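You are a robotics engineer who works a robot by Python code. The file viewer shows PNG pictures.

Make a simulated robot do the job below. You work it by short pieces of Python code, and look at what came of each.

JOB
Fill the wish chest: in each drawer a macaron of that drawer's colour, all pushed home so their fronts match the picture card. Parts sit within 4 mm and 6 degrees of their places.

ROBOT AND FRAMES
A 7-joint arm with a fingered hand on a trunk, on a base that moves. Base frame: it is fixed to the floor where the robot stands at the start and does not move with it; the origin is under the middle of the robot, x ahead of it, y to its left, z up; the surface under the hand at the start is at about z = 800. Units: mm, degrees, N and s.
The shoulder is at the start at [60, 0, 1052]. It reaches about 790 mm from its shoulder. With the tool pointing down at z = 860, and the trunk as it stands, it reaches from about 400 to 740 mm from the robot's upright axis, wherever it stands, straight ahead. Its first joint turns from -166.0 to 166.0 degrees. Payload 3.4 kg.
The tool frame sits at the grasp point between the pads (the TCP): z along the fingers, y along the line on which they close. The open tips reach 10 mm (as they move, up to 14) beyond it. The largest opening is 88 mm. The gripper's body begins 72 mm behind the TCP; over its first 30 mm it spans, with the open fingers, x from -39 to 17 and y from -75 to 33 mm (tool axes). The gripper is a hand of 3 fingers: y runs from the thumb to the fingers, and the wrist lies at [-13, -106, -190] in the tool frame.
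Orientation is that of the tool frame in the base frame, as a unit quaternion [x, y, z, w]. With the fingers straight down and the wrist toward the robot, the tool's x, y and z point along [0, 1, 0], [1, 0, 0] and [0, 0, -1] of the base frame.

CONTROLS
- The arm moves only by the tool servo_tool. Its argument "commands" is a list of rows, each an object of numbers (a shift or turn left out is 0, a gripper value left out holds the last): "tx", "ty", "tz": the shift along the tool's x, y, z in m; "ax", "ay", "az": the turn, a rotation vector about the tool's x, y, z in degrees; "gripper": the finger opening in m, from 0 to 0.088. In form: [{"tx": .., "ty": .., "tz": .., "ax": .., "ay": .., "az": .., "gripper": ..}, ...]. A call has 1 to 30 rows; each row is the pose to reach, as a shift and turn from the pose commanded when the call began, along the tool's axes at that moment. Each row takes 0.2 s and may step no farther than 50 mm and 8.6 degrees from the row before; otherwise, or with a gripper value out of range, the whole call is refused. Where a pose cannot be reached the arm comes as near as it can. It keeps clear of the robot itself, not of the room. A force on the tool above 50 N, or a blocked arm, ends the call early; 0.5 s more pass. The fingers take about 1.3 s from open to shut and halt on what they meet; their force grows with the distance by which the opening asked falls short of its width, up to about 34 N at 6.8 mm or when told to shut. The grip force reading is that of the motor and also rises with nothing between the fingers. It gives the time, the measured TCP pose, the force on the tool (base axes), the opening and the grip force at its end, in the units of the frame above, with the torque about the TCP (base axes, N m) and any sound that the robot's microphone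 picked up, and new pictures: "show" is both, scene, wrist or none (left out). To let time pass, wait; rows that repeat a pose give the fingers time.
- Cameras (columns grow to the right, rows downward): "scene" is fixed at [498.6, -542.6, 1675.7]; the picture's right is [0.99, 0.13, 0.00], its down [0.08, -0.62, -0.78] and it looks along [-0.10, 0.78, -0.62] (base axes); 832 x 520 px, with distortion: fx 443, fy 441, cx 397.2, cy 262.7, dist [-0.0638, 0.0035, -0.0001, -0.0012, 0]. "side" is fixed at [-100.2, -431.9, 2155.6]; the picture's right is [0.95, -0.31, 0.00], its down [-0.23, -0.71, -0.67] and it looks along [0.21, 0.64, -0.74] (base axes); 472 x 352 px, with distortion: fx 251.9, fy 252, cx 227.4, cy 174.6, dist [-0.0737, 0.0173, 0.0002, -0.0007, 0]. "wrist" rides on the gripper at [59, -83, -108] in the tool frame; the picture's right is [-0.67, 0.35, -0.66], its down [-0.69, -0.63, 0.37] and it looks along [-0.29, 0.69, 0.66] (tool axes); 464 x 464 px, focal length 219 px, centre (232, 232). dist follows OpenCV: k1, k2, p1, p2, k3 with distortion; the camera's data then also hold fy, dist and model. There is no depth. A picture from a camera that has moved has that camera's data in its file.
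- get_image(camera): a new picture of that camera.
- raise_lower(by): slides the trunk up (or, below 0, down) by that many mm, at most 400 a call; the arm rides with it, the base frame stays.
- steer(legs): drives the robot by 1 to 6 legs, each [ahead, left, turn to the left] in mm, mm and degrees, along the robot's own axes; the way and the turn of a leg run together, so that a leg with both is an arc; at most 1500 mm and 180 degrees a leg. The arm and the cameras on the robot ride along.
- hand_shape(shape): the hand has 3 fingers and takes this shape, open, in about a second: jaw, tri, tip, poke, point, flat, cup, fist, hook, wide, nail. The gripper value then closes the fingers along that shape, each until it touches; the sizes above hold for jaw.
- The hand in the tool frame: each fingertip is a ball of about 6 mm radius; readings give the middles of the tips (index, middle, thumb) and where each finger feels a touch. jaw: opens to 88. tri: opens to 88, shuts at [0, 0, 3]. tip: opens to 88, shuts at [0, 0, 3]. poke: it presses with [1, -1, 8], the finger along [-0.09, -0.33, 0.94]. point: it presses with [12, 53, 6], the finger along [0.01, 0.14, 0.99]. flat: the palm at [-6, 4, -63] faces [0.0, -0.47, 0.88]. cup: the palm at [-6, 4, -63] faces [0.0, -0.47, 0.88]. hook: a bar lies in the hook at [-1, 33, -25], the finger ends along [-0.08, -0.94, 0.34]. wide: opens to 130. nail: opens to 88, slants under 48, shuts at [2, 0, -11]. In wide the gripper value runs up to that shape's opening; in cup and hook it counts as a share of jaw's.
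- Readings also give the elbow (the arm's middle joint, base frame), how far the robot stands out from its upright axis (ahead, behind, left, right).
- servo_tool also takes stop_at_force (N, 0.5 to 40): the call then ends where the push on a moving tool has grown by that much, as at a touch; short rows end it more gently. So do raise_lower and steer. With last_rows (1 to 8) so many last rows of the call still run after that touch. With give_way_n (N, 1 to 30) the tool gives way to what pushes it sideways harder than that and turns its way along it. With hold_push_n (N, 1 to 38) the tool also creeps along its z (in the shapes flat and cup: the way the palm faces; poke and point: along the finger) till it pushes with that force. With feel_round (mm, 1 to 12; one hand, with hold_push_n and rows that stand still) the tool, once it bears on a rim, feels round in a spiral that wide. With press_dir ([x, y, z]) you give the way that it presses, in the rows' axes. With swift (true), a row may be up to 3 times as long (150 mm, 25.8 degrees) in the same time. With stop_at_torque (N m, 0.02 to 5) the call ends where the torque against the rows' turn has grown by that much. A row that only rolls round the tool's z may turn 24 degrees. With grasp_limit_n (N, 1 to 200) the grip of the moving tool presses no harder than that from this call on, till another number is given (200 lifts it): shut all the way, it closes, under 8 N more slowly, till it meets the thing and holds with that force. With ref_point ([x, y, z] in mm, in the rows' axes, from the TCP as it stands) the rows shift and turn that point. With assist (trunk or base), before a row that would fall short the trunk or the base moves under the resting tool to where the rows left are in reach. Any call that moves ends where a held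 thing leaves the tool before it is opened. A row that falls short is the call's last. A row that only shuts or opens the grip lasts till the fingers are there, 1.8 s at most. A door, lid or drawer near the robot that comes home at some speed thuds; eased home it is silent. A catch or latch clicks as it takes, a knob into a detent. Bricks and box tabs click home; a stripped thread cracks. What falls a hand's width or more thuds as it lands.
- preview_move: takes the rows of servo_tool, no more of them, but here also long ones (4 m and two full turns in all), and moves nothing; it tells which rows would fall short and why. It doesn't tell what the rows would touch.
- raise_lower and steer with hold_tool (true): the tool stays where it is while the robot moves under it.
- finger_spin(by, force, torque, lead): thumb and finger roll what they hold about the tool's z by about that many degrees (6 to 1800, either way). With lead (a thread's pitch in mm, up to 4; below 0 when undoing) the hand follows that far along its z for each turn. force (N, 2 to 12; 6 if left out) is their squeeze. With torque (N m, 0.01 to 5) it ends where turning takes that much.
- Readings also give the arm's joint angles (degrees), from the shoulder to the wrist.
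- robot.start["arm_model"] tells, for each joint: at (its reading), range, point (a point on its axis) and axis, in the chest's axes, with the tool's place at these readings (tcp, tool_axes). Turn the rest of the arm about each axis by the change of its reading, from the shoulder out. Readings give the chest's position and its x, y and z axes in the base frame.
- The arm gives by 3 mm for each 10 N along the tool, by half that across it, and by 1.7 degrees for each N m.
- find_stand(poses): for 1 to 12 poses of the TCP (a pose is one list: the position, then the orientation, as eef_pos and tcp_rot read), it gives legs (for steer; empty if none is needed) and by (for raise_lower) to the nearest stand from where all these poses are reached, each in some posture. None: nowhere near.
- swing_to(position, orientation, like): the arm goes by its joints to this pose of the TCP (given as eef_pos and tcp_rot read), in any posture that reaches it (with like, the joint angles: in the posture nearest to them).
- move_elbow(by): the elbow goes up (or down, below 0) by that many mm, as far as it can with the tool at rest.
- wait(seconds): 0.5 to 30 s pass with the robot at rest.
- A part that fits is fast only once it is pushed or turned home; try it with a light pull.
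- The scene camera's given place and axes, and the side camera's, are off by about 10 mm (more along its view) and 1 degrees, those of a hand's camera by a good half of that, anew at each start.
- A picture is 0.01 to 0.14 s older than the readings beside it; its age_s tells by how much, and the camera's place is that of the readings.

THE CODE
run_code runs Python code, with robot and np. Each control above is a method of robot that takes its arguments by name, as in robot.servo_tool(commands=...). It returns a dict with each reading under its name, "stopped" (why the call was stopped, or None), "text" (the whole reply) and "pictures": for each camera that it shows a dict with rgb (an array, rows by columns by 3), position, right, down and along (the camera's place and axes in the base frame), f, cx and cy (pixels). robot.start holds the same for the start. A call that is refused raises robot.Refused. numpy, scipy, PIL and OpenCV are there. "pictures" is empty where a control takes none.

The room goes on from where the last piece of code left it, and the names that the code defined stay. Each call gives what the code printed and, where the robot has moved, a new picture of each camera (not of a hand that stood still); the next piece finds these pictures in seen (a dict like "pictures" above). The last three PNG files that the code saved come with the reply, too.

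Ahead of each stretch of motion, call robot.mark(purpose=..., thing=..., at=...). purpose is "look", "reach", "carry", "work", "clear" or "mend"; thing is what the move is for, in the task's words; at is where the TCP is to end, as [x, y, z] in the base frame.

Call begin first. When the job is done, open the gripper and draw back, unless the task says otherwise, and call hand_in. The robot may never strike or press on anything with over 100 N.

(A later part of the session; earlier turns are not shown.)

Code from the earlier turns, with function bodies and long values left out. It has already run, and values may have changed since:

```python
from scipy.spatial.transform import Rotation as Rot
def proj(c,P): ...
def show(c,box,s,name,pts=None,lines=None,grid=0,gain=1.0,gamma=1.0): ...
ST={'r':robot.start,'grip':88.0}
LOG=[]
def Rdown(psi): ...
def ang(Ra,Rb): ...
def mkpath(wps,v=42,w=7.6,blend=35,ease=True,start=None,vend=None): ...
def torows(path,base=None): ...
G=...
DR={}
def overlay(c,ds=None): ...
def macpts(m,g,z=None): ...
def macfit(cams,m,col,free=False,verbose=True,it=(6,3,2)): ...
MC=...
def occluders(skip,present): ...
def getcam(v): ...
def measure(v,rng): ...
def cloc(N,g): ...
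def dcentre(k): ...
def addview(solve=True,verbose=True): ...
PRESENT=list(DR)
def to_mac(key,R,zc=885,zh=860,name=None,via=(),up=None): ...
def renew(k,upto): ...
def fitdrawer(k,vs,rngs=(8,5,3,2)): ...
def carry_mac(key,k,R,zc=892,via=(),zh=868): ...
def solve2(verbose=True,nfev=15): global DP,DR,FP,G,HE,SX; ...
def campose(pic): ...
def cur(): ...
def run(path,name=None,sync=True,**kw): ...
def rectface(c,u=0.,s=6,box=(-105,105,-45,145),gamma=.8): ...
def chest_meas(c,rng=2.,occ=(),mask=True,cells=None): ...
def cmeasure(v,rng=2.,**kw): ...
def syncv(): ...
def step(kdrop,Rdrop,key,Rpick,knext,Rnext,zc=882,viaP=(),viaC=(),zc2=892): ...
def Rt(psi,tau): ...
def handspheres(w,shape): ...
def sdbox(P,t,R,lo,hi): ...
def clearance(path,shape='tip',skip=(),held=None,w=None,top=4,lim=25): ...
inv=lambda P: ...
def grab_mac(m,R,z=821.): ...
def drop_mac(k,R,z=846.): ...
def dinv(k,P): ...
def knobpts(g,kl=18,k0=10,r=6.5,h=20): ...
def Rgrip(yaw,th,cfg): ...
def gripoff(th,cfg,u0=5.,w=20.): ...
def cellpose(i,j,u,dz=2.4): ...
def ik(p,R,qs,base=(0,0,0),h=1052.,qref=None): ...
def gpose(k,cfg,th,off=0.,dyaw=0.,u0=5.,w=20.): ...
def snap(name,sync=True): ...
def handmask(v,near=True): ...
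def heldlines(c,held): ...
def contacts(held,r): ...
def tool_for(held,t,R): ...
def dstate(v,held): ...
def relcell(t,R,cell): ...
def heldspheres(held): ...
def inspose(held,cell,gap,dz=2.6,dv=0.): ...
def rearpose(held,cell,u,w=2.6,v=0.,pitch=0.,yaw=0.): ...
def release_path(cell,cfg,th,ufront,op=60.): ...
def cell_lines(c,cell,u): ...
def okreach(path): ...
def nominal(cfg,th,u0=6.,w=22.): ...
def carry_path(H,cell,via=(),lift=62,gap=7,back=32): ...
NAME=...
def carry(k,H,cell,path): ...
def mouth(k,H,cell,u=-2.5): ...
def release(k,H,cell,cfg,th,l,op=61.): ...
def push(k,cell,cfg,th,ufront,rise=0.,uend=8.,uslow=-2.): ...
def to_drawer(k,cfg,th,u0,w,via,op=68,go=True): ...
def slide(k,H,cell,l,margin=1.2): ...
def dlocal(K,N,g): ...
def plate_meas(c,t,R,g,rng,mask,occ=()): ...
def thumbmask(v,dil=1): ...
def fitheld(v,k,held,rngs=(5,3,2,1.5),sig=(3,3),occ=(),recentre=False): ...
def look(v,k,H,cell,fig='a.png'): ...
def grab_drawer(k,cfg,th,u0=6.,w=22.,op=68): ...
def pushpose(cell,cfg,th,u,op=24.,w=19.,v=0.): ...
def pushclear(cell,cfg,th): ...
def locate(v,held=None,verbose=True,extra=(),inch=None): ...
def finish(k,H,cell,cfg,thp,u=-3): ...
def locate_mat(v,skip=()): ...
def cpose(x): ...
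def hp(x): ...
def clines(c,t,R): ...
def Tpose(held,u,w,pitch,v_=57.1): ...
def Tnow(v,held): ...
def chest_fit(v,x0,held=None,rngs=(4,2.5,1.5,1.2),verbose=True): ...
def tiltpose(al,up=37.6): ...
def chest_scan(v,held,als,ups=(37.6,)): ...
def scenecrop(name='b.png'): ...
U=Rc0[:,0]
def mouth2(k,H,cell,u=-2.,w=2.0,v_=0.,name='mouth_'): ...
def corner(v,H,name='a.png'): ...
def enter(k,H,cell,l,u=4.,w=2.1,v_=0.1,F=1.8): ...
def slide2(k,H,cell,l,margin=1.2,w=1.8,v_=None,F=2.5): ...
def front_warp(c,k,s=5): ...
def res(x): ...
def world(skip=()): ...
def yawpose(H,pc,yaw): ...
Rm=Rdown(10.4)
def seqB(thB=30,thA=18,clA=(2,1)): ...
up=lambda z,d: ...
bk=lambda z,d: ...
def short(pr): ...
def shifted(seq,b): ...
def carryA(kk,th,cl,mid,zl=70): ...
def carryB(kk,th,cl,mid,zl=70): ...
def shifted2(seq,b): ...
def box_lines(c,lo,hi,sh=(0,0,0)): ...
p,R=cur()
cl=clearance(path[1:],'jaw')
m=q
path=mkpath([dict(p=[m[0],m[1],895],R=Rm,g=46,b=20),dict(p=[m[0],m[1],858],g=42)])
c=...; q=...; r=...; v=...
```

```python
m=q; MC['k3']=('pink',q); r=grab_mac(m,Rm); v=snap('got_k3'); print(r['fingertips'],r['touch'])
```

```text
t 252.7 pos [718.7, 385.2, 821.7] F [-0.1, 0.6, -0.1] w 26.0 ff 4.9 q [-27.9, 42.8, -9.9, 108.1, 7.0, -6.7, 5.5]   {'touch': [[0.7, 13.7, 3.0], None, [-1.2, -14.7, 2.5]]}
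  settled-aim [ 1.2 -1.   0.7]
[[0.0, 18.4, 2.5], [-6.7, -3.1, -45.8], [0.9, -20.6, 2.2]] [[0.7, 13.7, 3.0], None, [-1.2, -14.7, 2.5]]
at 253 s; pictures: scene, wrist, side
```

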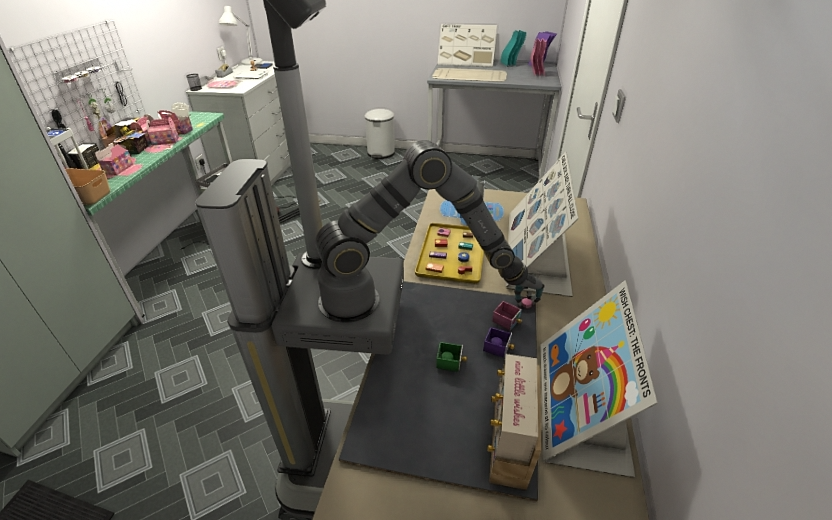

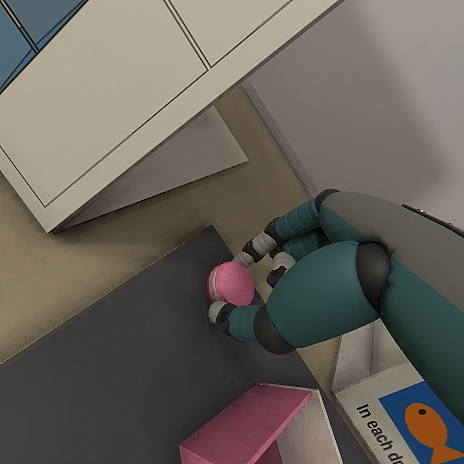

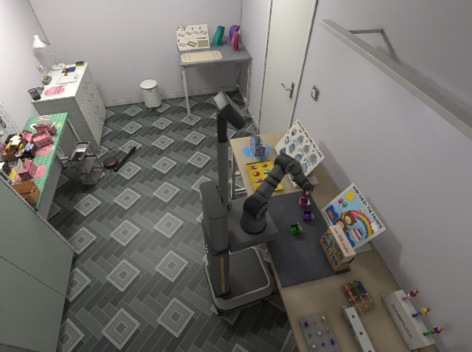

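```python
Rd_=Rdown(DR['pinkR'][2]+180-42.5-360); k='pinkR'; p,R0=cur(); d=dcentre(k)+2.5*Rd_[:2,1]
path=mkpath([dict(p=p+[0,0,68],b=28),dict(p=[d[0],d[1],892],R=Rd_,b=22),dict(p=[d[0],d[1],868])])
hs=np.array([[0,0,3,15.]]); cl=clearance(path[1:],'tip',held=hs,w=26,lim=40); print(len(path),cl)
nx=[(np.array([d[0],d[1],846.]),Rd_,0),(np.array([d[0],d[1],890.]),Rd_,0)]+[(z[0],z[1],0) for n,z in carryA('pinkR',17,(0,1),[(660,260,930,220),(600,130,940,290)])]
ok=short(robot.preview_move(commands=torows(path[1::2]+path[-1:]+nx))); print(ok)
if ok=='every row is in reach' and min(z[1] for z in cl)>0:
    robot.mark(purpose='carry',thing='pink macaron',at=[float(d[0]),float(d[1]),846.])
    r=run(path,name='d_'+k); v=len(LOG)-1; LOG[v]['present']=['greenM','purpR']; locate_mat(v); LOG[v]['present']=list(PRESENT); syncv(); fitdrawer(k,[v],(6,3,2)); c=getcam(v)
    show(c,(60,160,360,464),3.5,'a.png',gamma=.6,lines=overlay(c,PRESENT))
```

```text
16 [('pinkR', 1.3, 'held', 14), ('pinkR.knob', 24.6, 'held', 14), ('mat', 36.2, 'held', 0)]
every row is in reach
t 256.6 pos [656.5, 319.7, 866.8] F [0.0, -0.2, 0.9] w 24.7 ff 5.2 q [-79.2, 68.9, -68.1, 102.9, 31.5, 52.0, 81.6]   {'touch': [[1.3, 13.5, 3.3], None, [0.0, -15.2, 3.4]]}
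  settled-aim [-0.7 -0.1 -0.6] [-0.09, -0.2, -0.1]
  mat locate 3 [-0.83, 0.21, -0.0, 0.0, 0.0, 0.0]
   pinkR [681.2 305.8 147.9] -> [681.  304.7 149. ] n 23 med 0.38
at 257 s; pictures: scene, wrist, side, a.png
```

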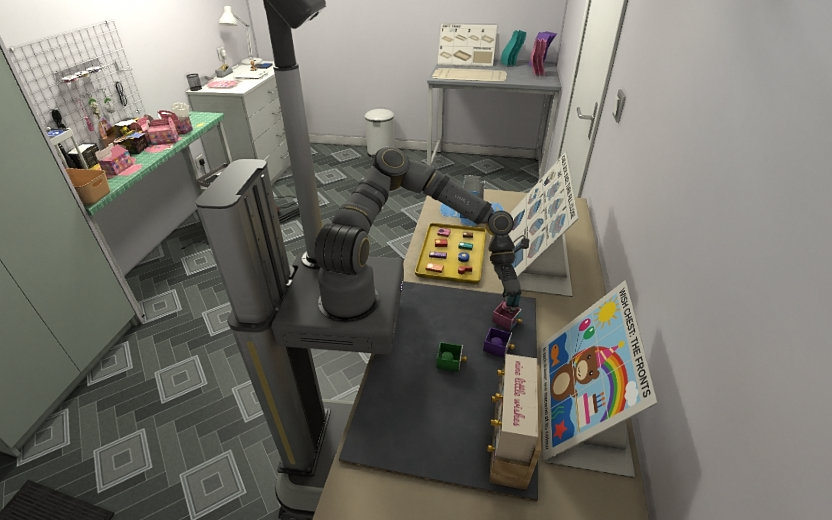

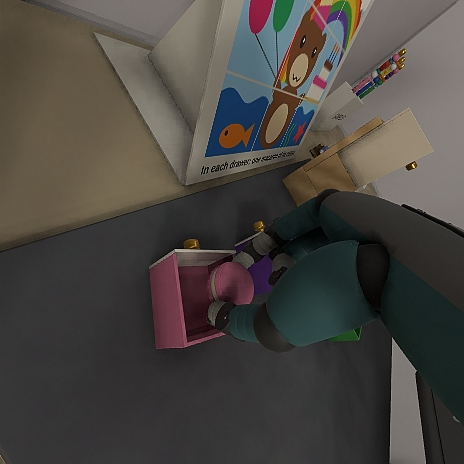

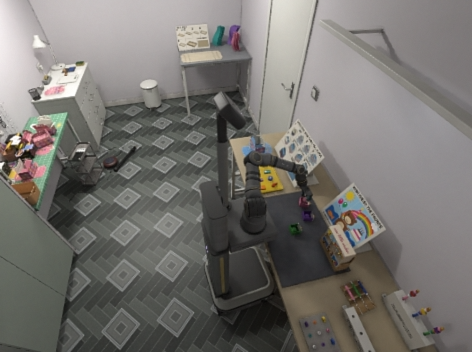

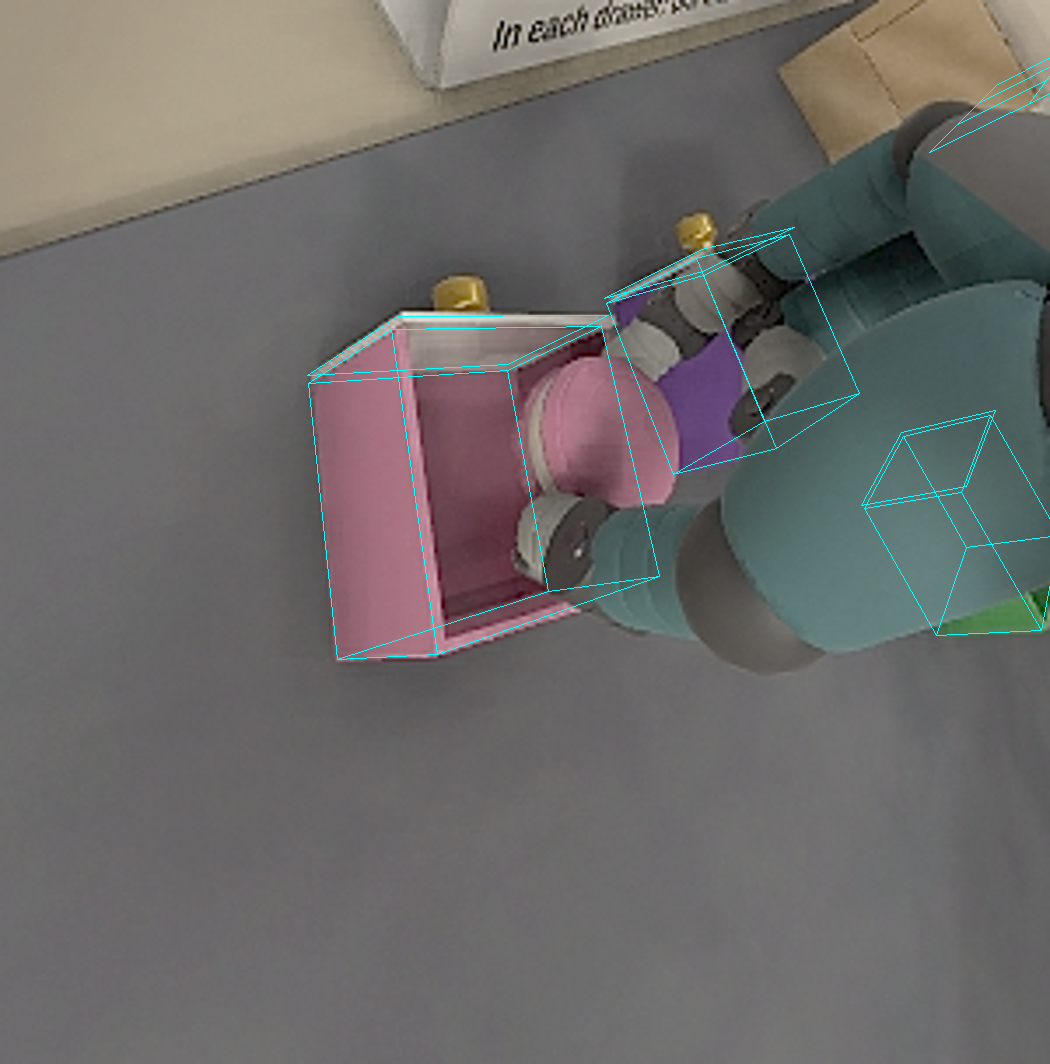

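```python
DR['pinkR']=np.array([681.2,305.8,147.9]); locate_mat(v); syncv(); c=getcam(v)
show(c,(130,220,280,370),6,'b.png',gamma=.6,lines=overlay(c,PRESENT))
print(cur()[0],dcentre(k))
r=drop_mac(k,Rd_); v=snap('dropped_k3'); c=getcam(v); show(c,(60,160,360,464),3.5,'a.png',gamma=.6,lines=overlay(c,PRESENT))
```

```text
mat locate 27 [-0.31, 1.06, -1.91, 0.01, 0.0, 0.02]
[657.1 319.2 865.5] [657.5 320.7]
t 258.8 pos [657.7, 320.6, 848.8] F [-0.3, -0.2, 0.9] w 31.2 ff 0.1 q [-77.8, 70.5, -65.8, 102.1, 32.7, 50.4, 82.1]   {}
  settled-aim [-0.3  0.4  1.9]
at 259 s; pictures: scene, wrist, side, b.png, a.png
```

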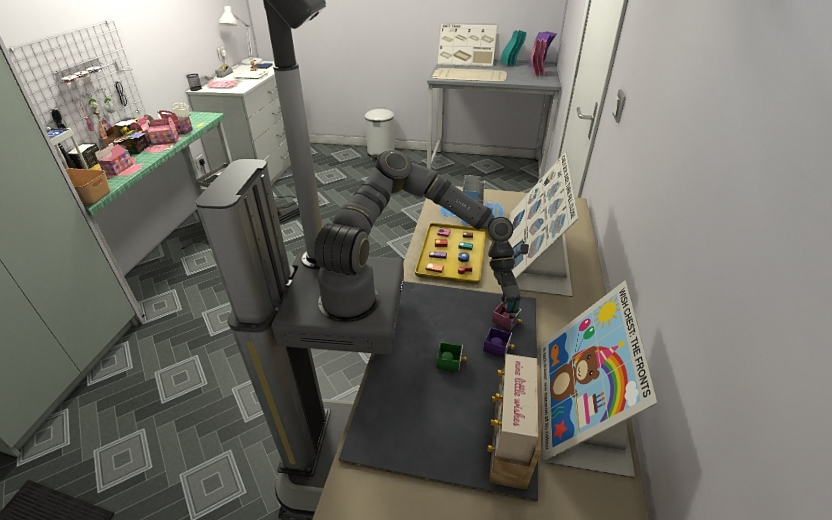

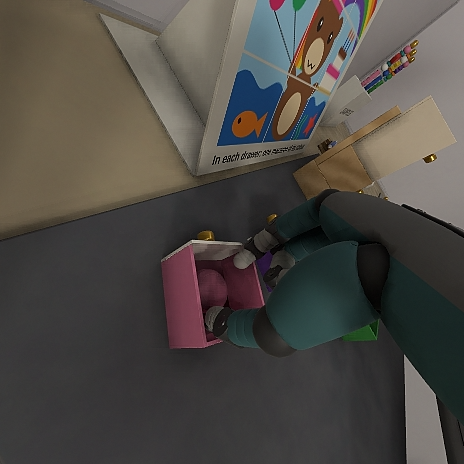

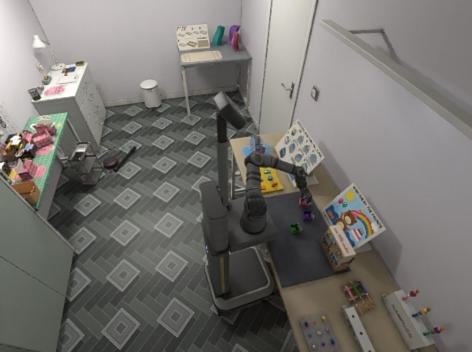

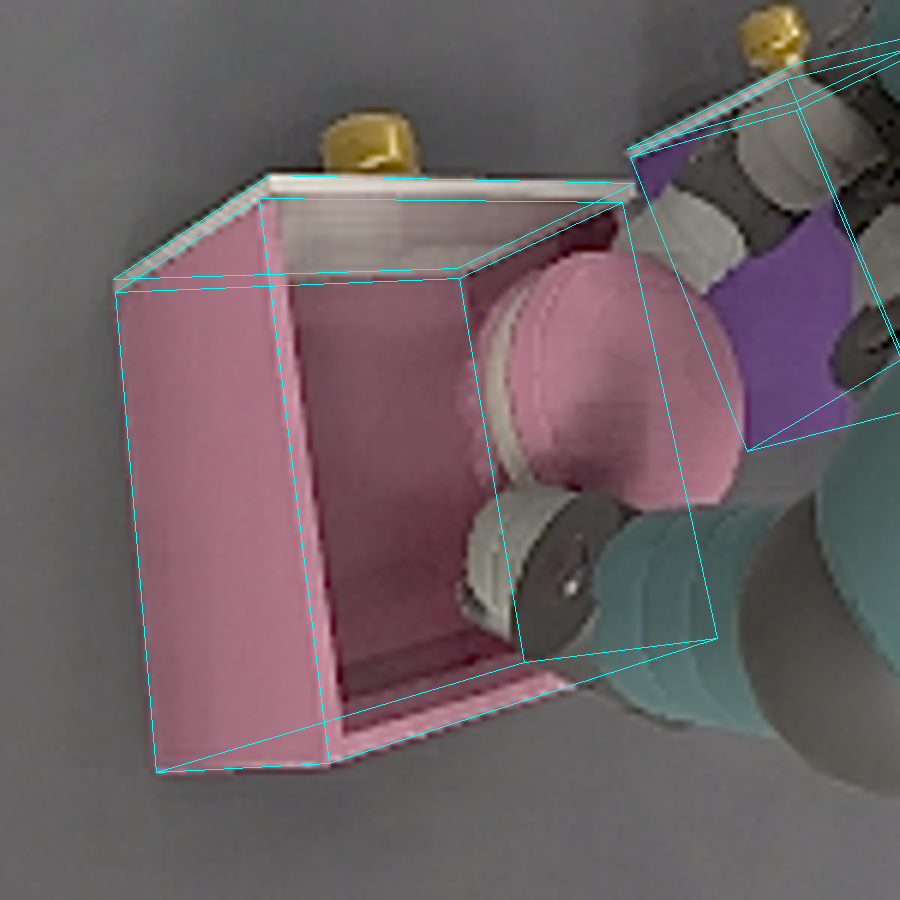

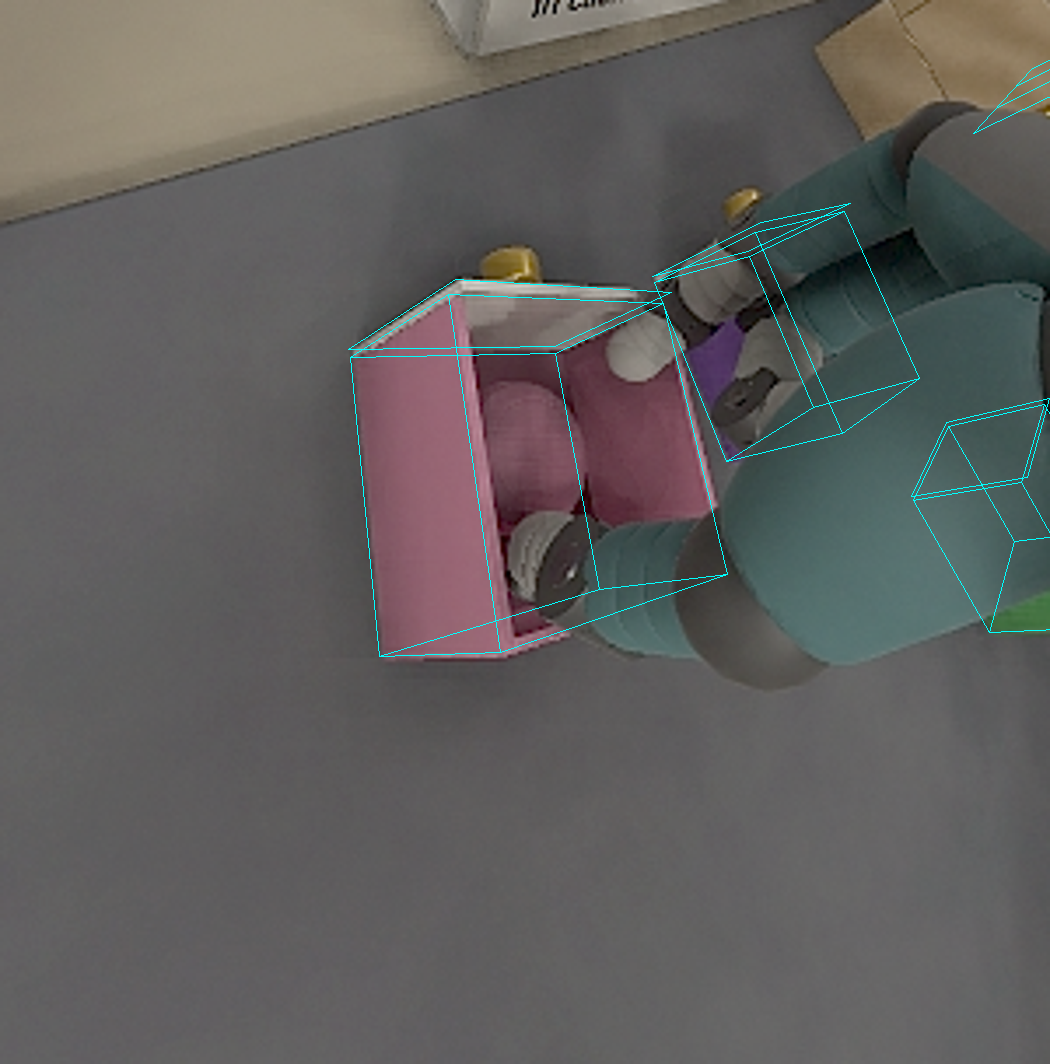

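```python
th=18; pg,Rg=gpose(k,'A',th,0,0,4,22); p,R=cur()
path=mkpath([dict(p=p+[0,0,34],v=20,b=12),dict(p=pg-Rg[:,2]*52,R=Rg,g=50)])
cl=clearance(path[2:],'tip',lim=40); print(len(path),cl,clearance([(path[-1][0],Rg,88)],'jaw',lim=40))
nx=[(z[0],z[1],0) for n,z in carryA('pinkR',th,(0,1),[(660,260,930,220),(600,130,940,290)])]
ok=short(robot.preview_move(commands=torows(path+nx))); print(ok)
if ok=='every row is in reach':
    robot.mark(purpose='reach',thing=NAME[k],at=[float(z) for z in pg])
    r=run(path); r=robot.hand_shape(shape='jaw'); ST['r']=r; ST['grip']=88.
    v=snap('g_'+k); LOG[v]['present']=[z for z in PRESENT if z!=k]; locate(v); LOG[v]['present']=list(PRESENT); c=getcam(v); fitdrawer(k,[v],(6,3,2))
    show(c,(0,0,464,464),2.4,'a.png',gamma=.6,lines=overlay(c,PRESENT))
```

```text
11 [('pinkR', 22.7, 'index', 4), ('pinkR.knob', 39.6, 'index', 2)] [('purpR', 27.1, 'index', 0), ('pinkR', 32.1, 'index', 0)]
every row is in reach
t 261.5 pos [689.9, 303.4, 878.8] F [0.5, -0.3, -0.3] w 49.5 ff 0.0 q [-38.2, 80.4, -62.3, 48.6, 37.4, 107.5, 110.2]   {}
  settled-aim [ 1.1  0.2 -2.1]
  locate: n chest 0 all 19 med 0.04 dp [-0.14, 0.85, 0.06, 0.01, 0.0, -0.01] scores [18, 18, 18, 18, 18, 18]
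   pinkR [681.2 305.8 147.9] -> [681.4 306.  147.8] n 22 med 0.09
at 263 s; pictures: scene, wrist, side, a.png
```

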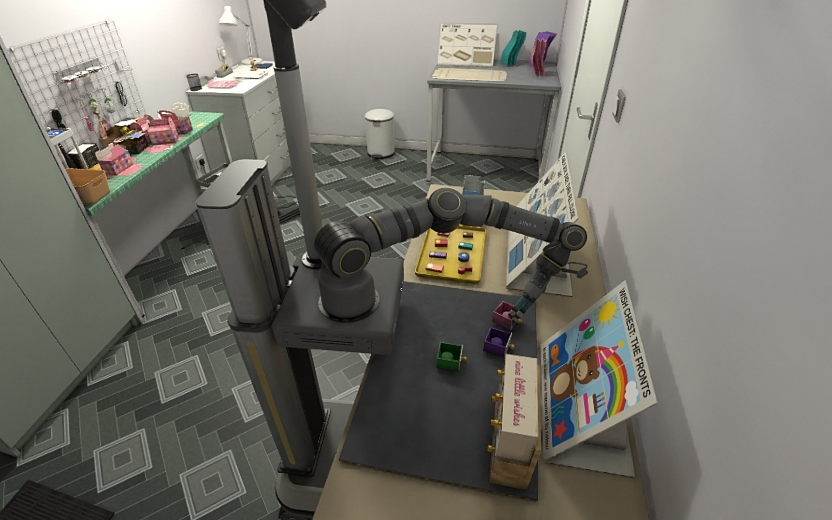

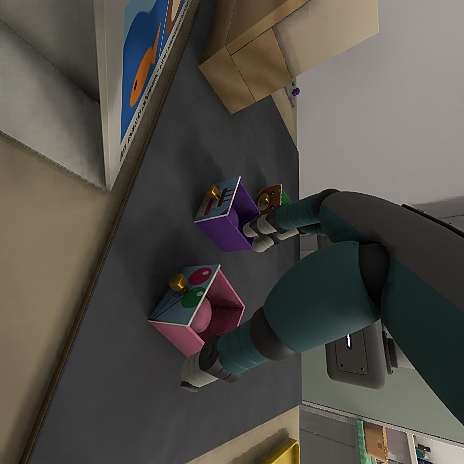

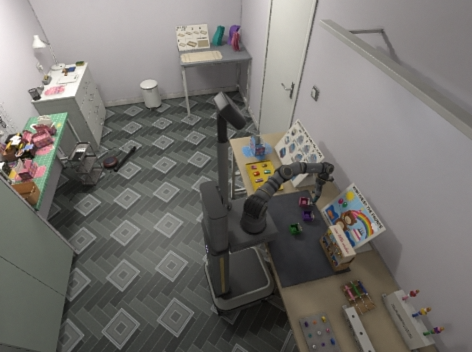

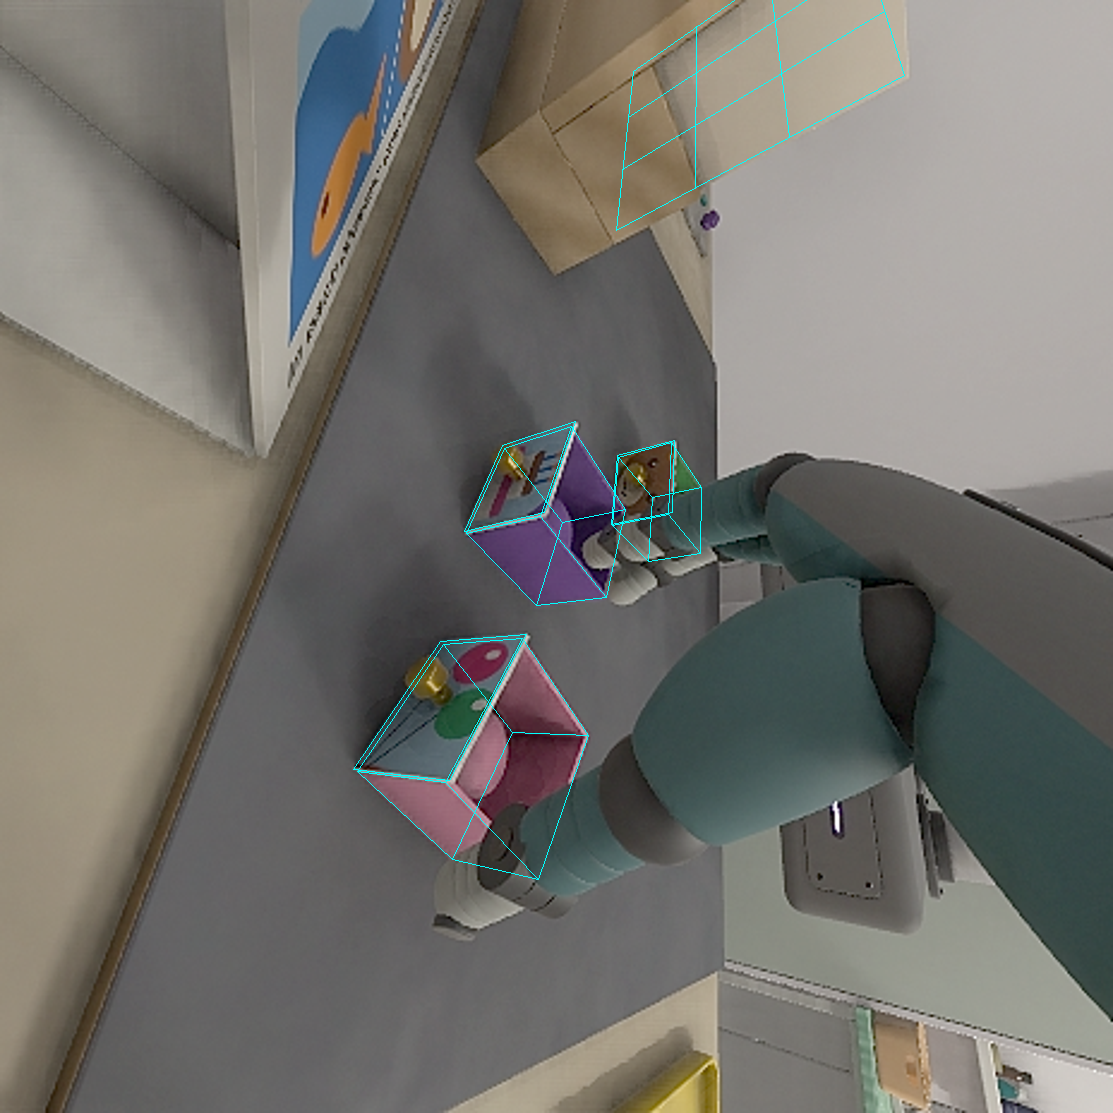

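```python
NAME.update(purpR='purple drawer with the cake',greenM="green drawer with the bear's face")
cell=(0,1)
H,ok=grab_drawer(k,'A',th,u0=4,w=22); print(ok)
if H is not None: corner(len(LOG)-1,H)
```

```text
pinkR [681.4 306.  147.8] -> [681.4 306.  147.8] n 22 med 0.09
[('pinkR', 7.2, 'thumb', 3), ('mat', 11.6, 'index', 3)]
t 265.6 pos [675.6, 309.5, 832.3] F [0.3, 0.0, -0.3] w 54.4 ff 6.9 q [-40.7, 83.3, -59.3, 53.3, 39.3, 101.7, 111.9]   {'touch': [None, [-10.0, 25.4, 2.7], [1.0, -26.1, 2.5]]}
  settled-aim [ 0.1 -2.   0.1] [0.24, 0.0, 0.02]
  locate: n chest 1 all 19 med 0.09 dp [-0.49, 1.11, 0.01, 0.02, 0.01, -0.01] scores [17, 17, 17, 17, 17, 17]
  held: change [-0.2, -1.83, 0.1, -0.0, 1.17, -2.85] sd [0.15, 0.12, 0.13, 0.23, 0.16, 0.16] sd rear v 0.14 n 37 med 0.07
  tips [[2.9, 36.7, 15.9], [16.3, 31.0, 22.3], [10.0, -30.9, 18.6]]
False
at 266 s; pictures: scene, wrist, side, b.png, a.png
```

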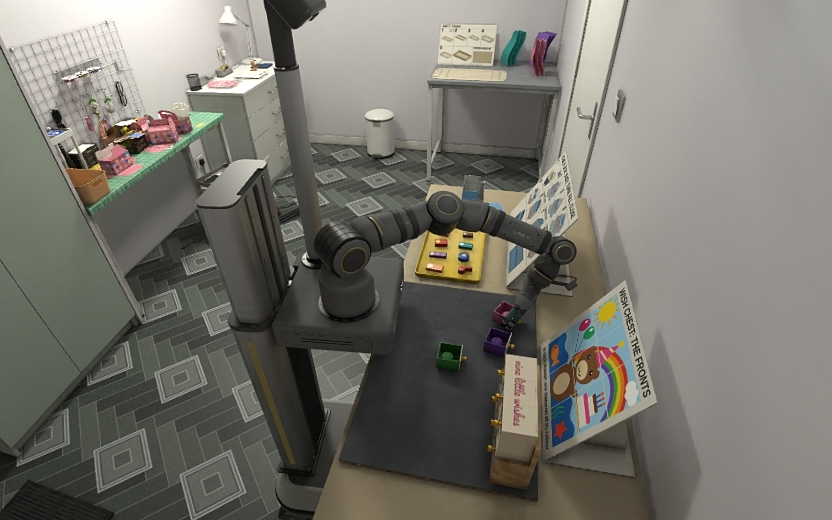

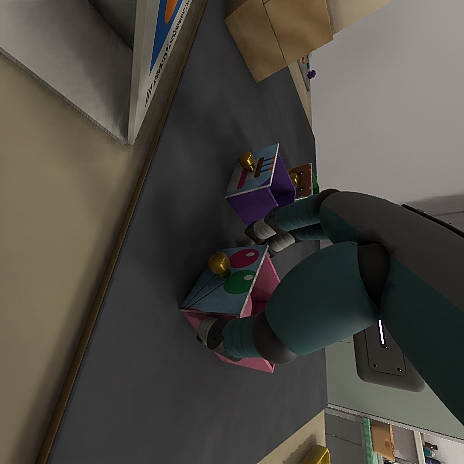

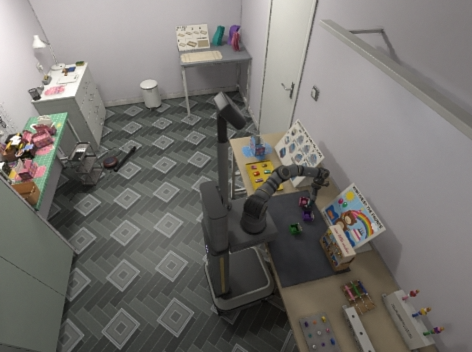

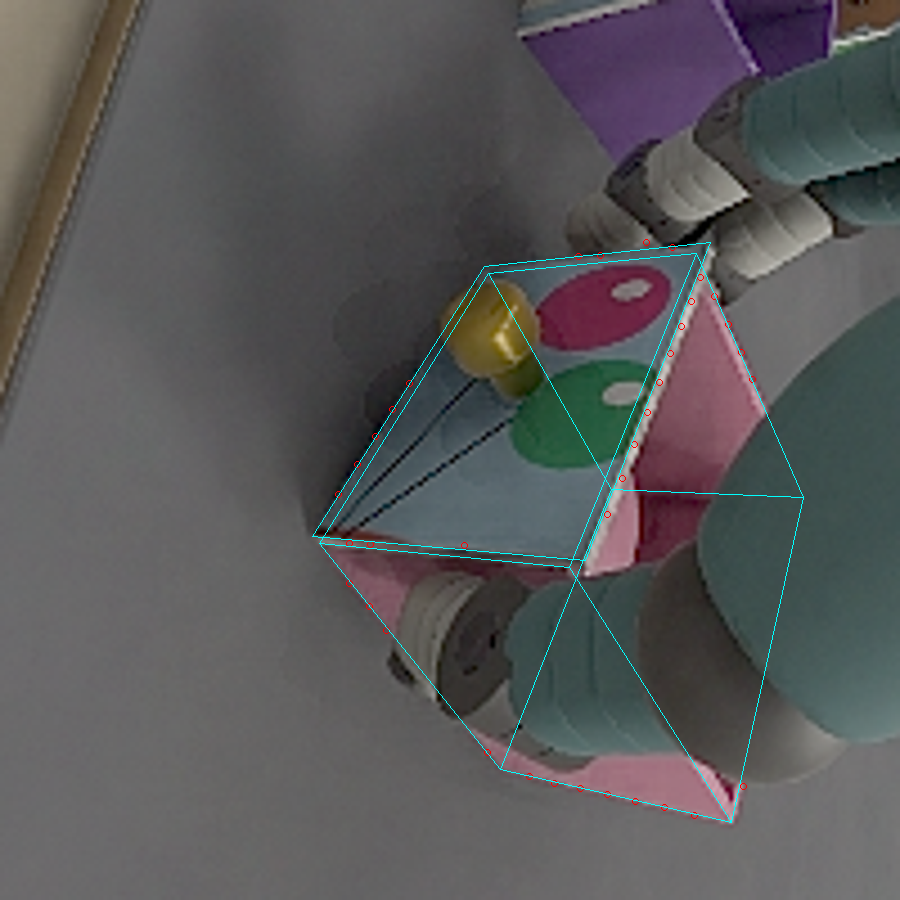

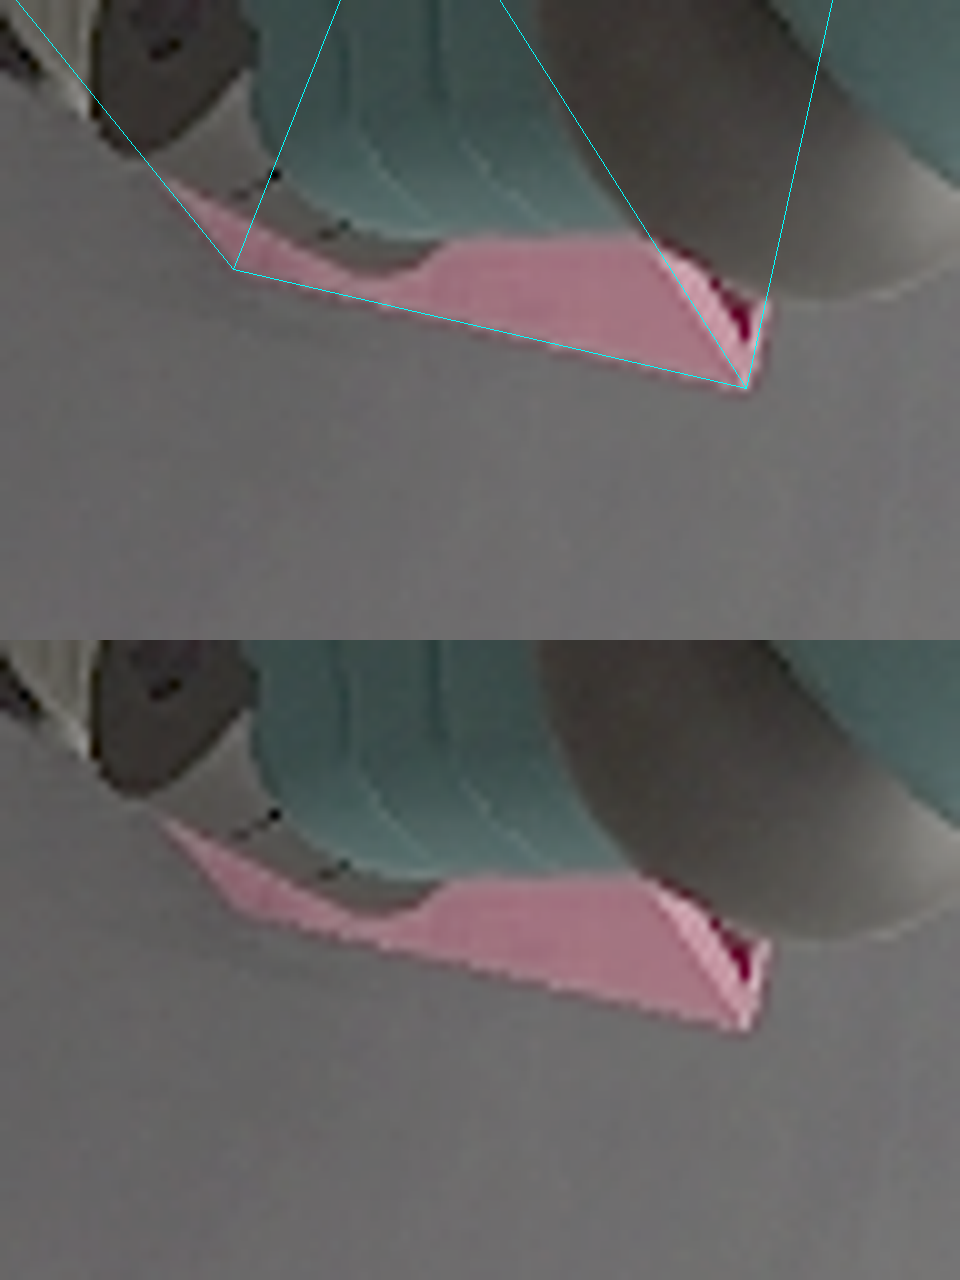

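```python
print(ST['r']['fingertips']); r=robot.wait(seconds=0.5); ST['r']=r; print(r['text'])
```

```text
[[5.0, 37.1, 4.6], [-9.5, 30.8, 2.8], [0.6, -30.7, 3.3]]
t: 266.1
eef_pos: [675.6, 309.6, 832.3]
tcp_rot: [0.949, -0.274, -0.151, -0.045]
ft_force: [-0.8, -0.1, 0.3]
mean force: [-0.39, -0.19, -0.23]
wrist_torque: [-0.01, 0.0, -0.03]
gripper_width: 53.2
finger_force: 7.2
shape: jaw
fingertips: [[5.1, 36.9, 4.5], [-8.7, 30.1, 2.3], [-0.3, -30.3, 2.4]]
touch: [-, [-8.9, 25.5, 3.7], [0.2, -25.9, 2.2]]
joint angles: [-40.7, 83.3, -59.3, 53.3, 39.3, 101.7, 111.9]
elbow: [473.7, 374.1, 1109.6]
trunk travel left (down, up): [-569.0, 21.0]
robot x, y, heading: [195.4, 221.7, 0.3]
stands out: [634.0, 279.0, 278.0, 278.0]
chest position: [196.2, 225.1, 1093.6]
chest axes: [[1.0, 0.005, -0.0001], [-0.005, 1.0, -0.001], [0.0001, 0.001, 1.0]]
at 266 s; pictures: scene, wrist, side
```

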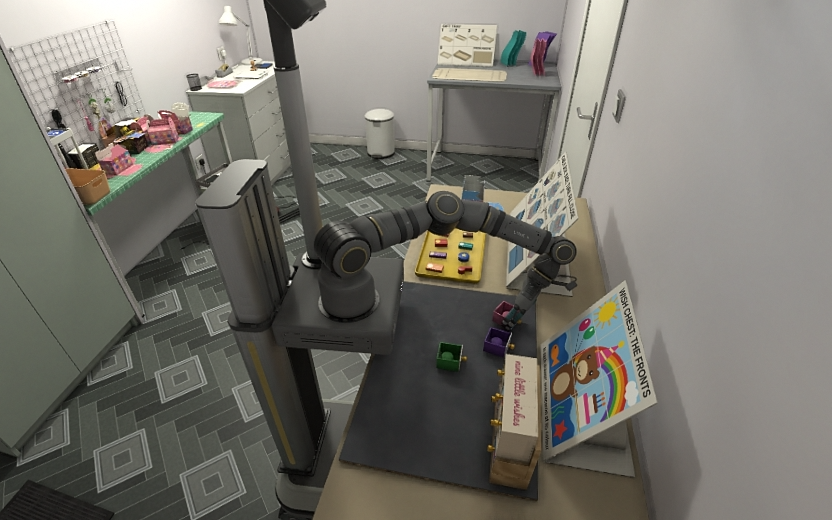

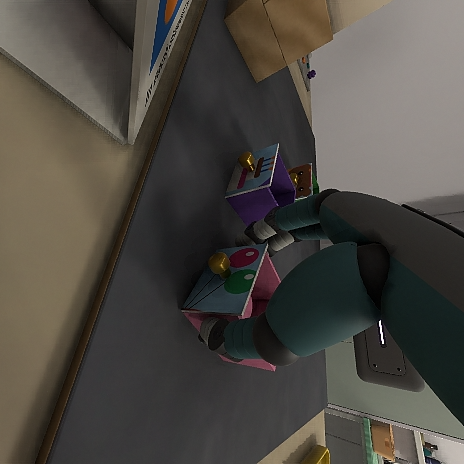

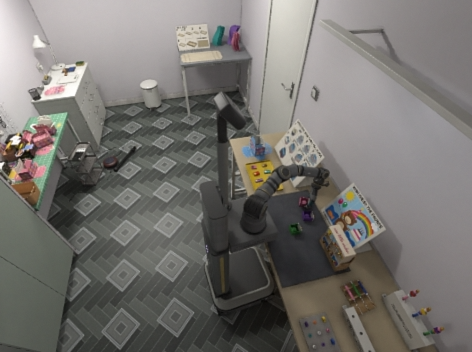

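```python
v=snap('regrip_'+k); locate(v,H); syncv(); H2=fitheld(v,k,H); t,Rd=dstate(v,H2); print(t,Rot.from_matrix(Rd).as_euler('ZYX',degrees=True))
p,R=cur()
robot.mark(purpose='mend',thing=NAME[k],at=[float(z) for z in p])
r=run([(p,R,68.)],name='open_'+k); print(r['fingertips'],r.get('touch'))
PRESENT.append(k); v=len(LOG)-1; LOG[v]['present']=[z for z in PRESENT if z!=k]; locate(v); LOG[v]['present']=list(PRESENT); DR[k]=np.array([t[0],t[1],Rot.from_matrix(Rd).as_euler('ZYX',degrees=True)[0]]); fitdrawer(k,[v],(4,2)); syncv(); c=getcam(v)
show(c,(110,130,330,390),4.5,'a.png',gamma=.6,lines=overlay(c,PRESENT))
pg,Rg=gpose(k,'A',th,0,0,4,22); print((pg-cur()[0])@cur()[1],ang(Rg,cur()[1]))
```

```text
settled-aim [ 0.5 -1.1  0. ]
  locate: n chest 2 all 20 med 0.11 dp [-0.66, 1.0, -0.04, 0.05, 0.01, -0.01] scores [16, 17, 17, 17, 17, 17]
  held: change [0.02, 0.35, 0.15, -1.04, -0.32, 0.77] sd [0.15, 0.12, 0.13, 0.25, 0.16, 0.16] sd rear v 0.17 n 40 med 0.1
[680.9 304.5 809.2] [145.7   0.7  -1.3]
t 267.7 pos [675.6, 309.5, 832.3] F [0.0, -0.3, -0.4] w 68.3 ff 0.2 q [-40.7, 83.3, -59.3, 53.3, 39.3, 101.7, 111.9]   {}
  settled-aim [ 0.6 -1.   0. ] [-0.05, -0.02, 0.01]
[[4.6, 40.7, 4.4], [-8.9, 40.5, 2.6], [-0.8, -41.3, 1.9]] None
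  locate: n chest 2 all 20 med 0.1 dp [-0.62, 0.94, -0.01, 0.05, 0.02, -0.0] scores [17, 17, 17, 17, 17, 17]
   pinkR [680.9 304.5 145.7] -> [680.5 304.6 145.9] n 8 med 0.01
[0.  0.2 0.1] 1.965063887015655
at 268 s; pictures: scene, wrist, side, a.png
```

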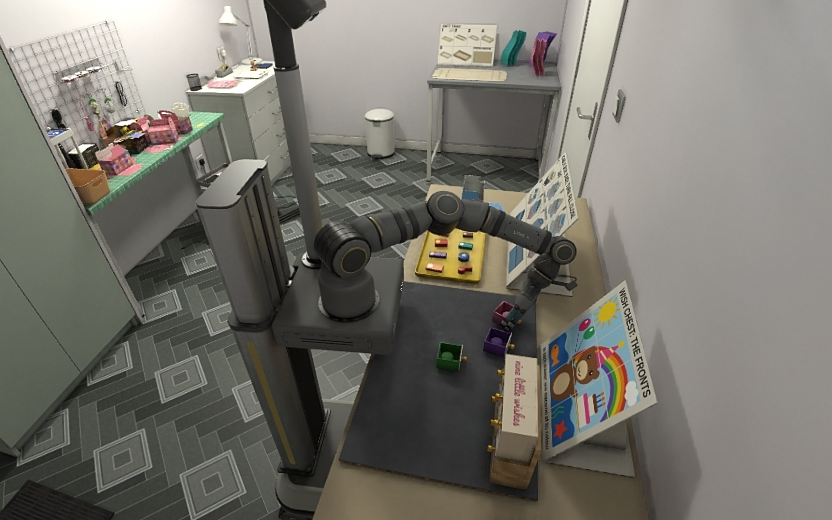

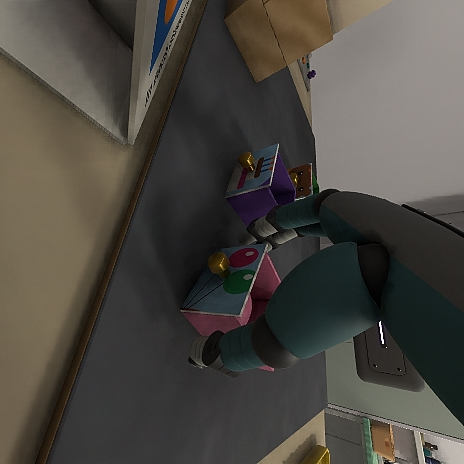

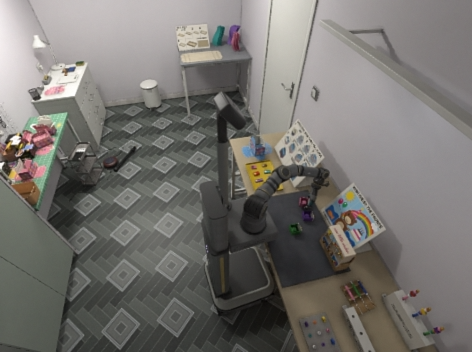

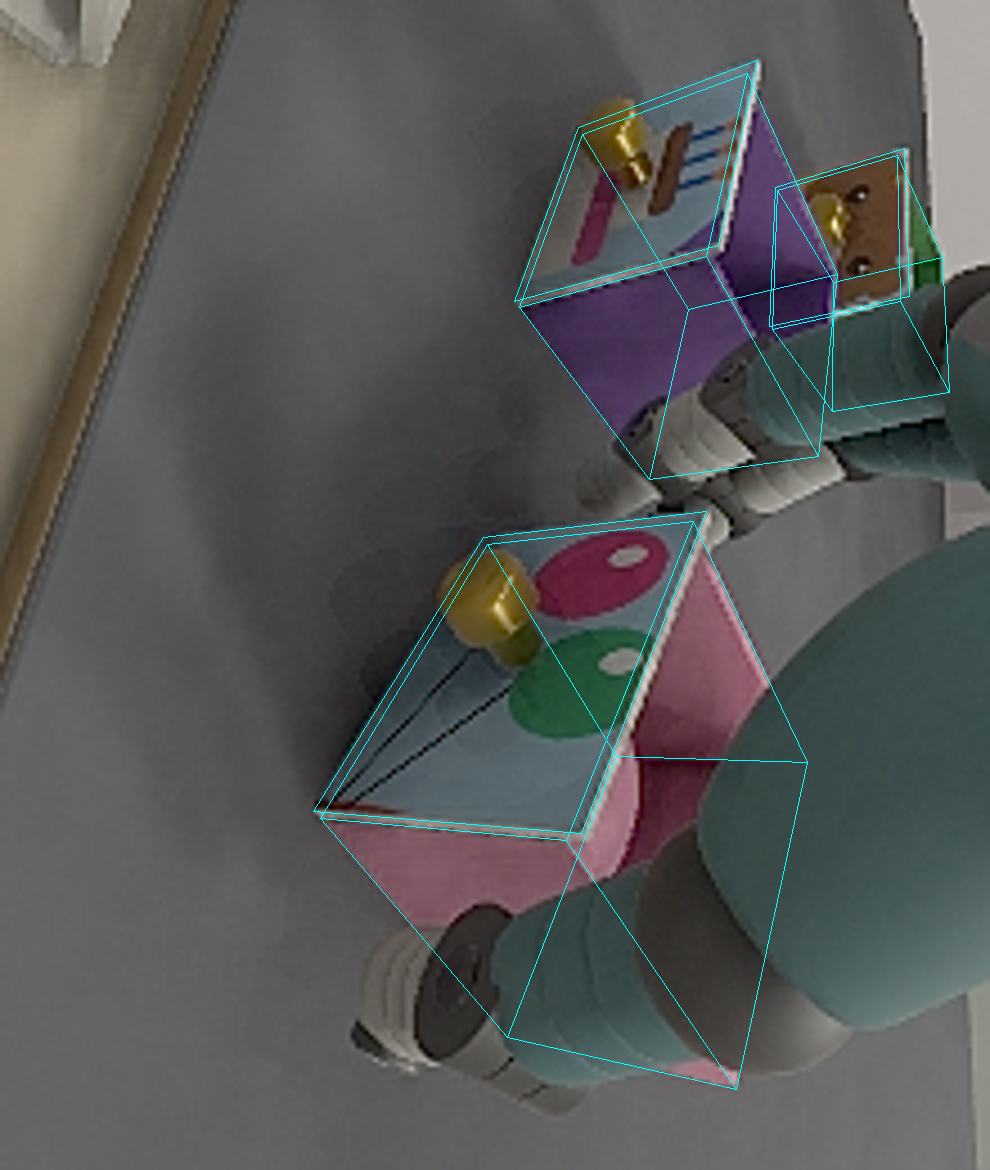

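```python
robot.mark(purpose='reach',thing=NAME[k],at=[float(z) for z in pg])
PRESENT.remove(k); r=run([(pg,Rg,68.),(pg,Rg,0)],name='held_'+k,grasp_limit_n=7); v=len(LOG)-1; print(r['fingertips'])
H=nominal('A',th,4,22); locate(v,H); H=fitheld(v,k,H,recentre=True); syncv(); print('  tips',contacts(H,r).round(1).tolist())
c=getcam(v); show(c,(110,190,310,390),4.5,'b.png',gamma=.55,lines=heldlines(c,H),pts=LOG[v]['hpts']); corner(v,H)
```

```text
t 269.4 pos [675.3, 309.9, 832.2] F [-0.3, -0.6, 0.2] w 48.0 ff 7.0 q [-39.7, 83.7, -59.1, 51.8, 39.7, 103.2, 114.1]   {'touch': [[5.1, 26.8, 2.8], [-8.9, 27.6, 2.9], [0.1, -24.9, 2.2]]}
  settled-aim [-1.   0.5  0.6] [-0.25, 0.28, -0.18]
[[4.9, 31.0, 2.7], [-9.2, 30.9, 2.8], [0.3, -29.5, 2.2]]
  locate: n chest 0 all 23 med 0.06 dp [0.79, 0.33, -0.59, -0.0, 0.01, 0.01] scores [22, 22, 22, 22, 22, 22]
  held: change [-0.08, -0.25, -0.36, -0.37, 0.83, -0.03] sd [0.18, 0.12, 0.16, 0.29, 0.2, 0.17] sd rear v 0.22 n 34 med 0.11
  tips [[4.1, 30.2, 18.4], [17.5, 30.1, 22.8], [8.3, -30.3, 20.0]]
at 269 s; pictures: scene, wrist, side, b.png, a.png
```

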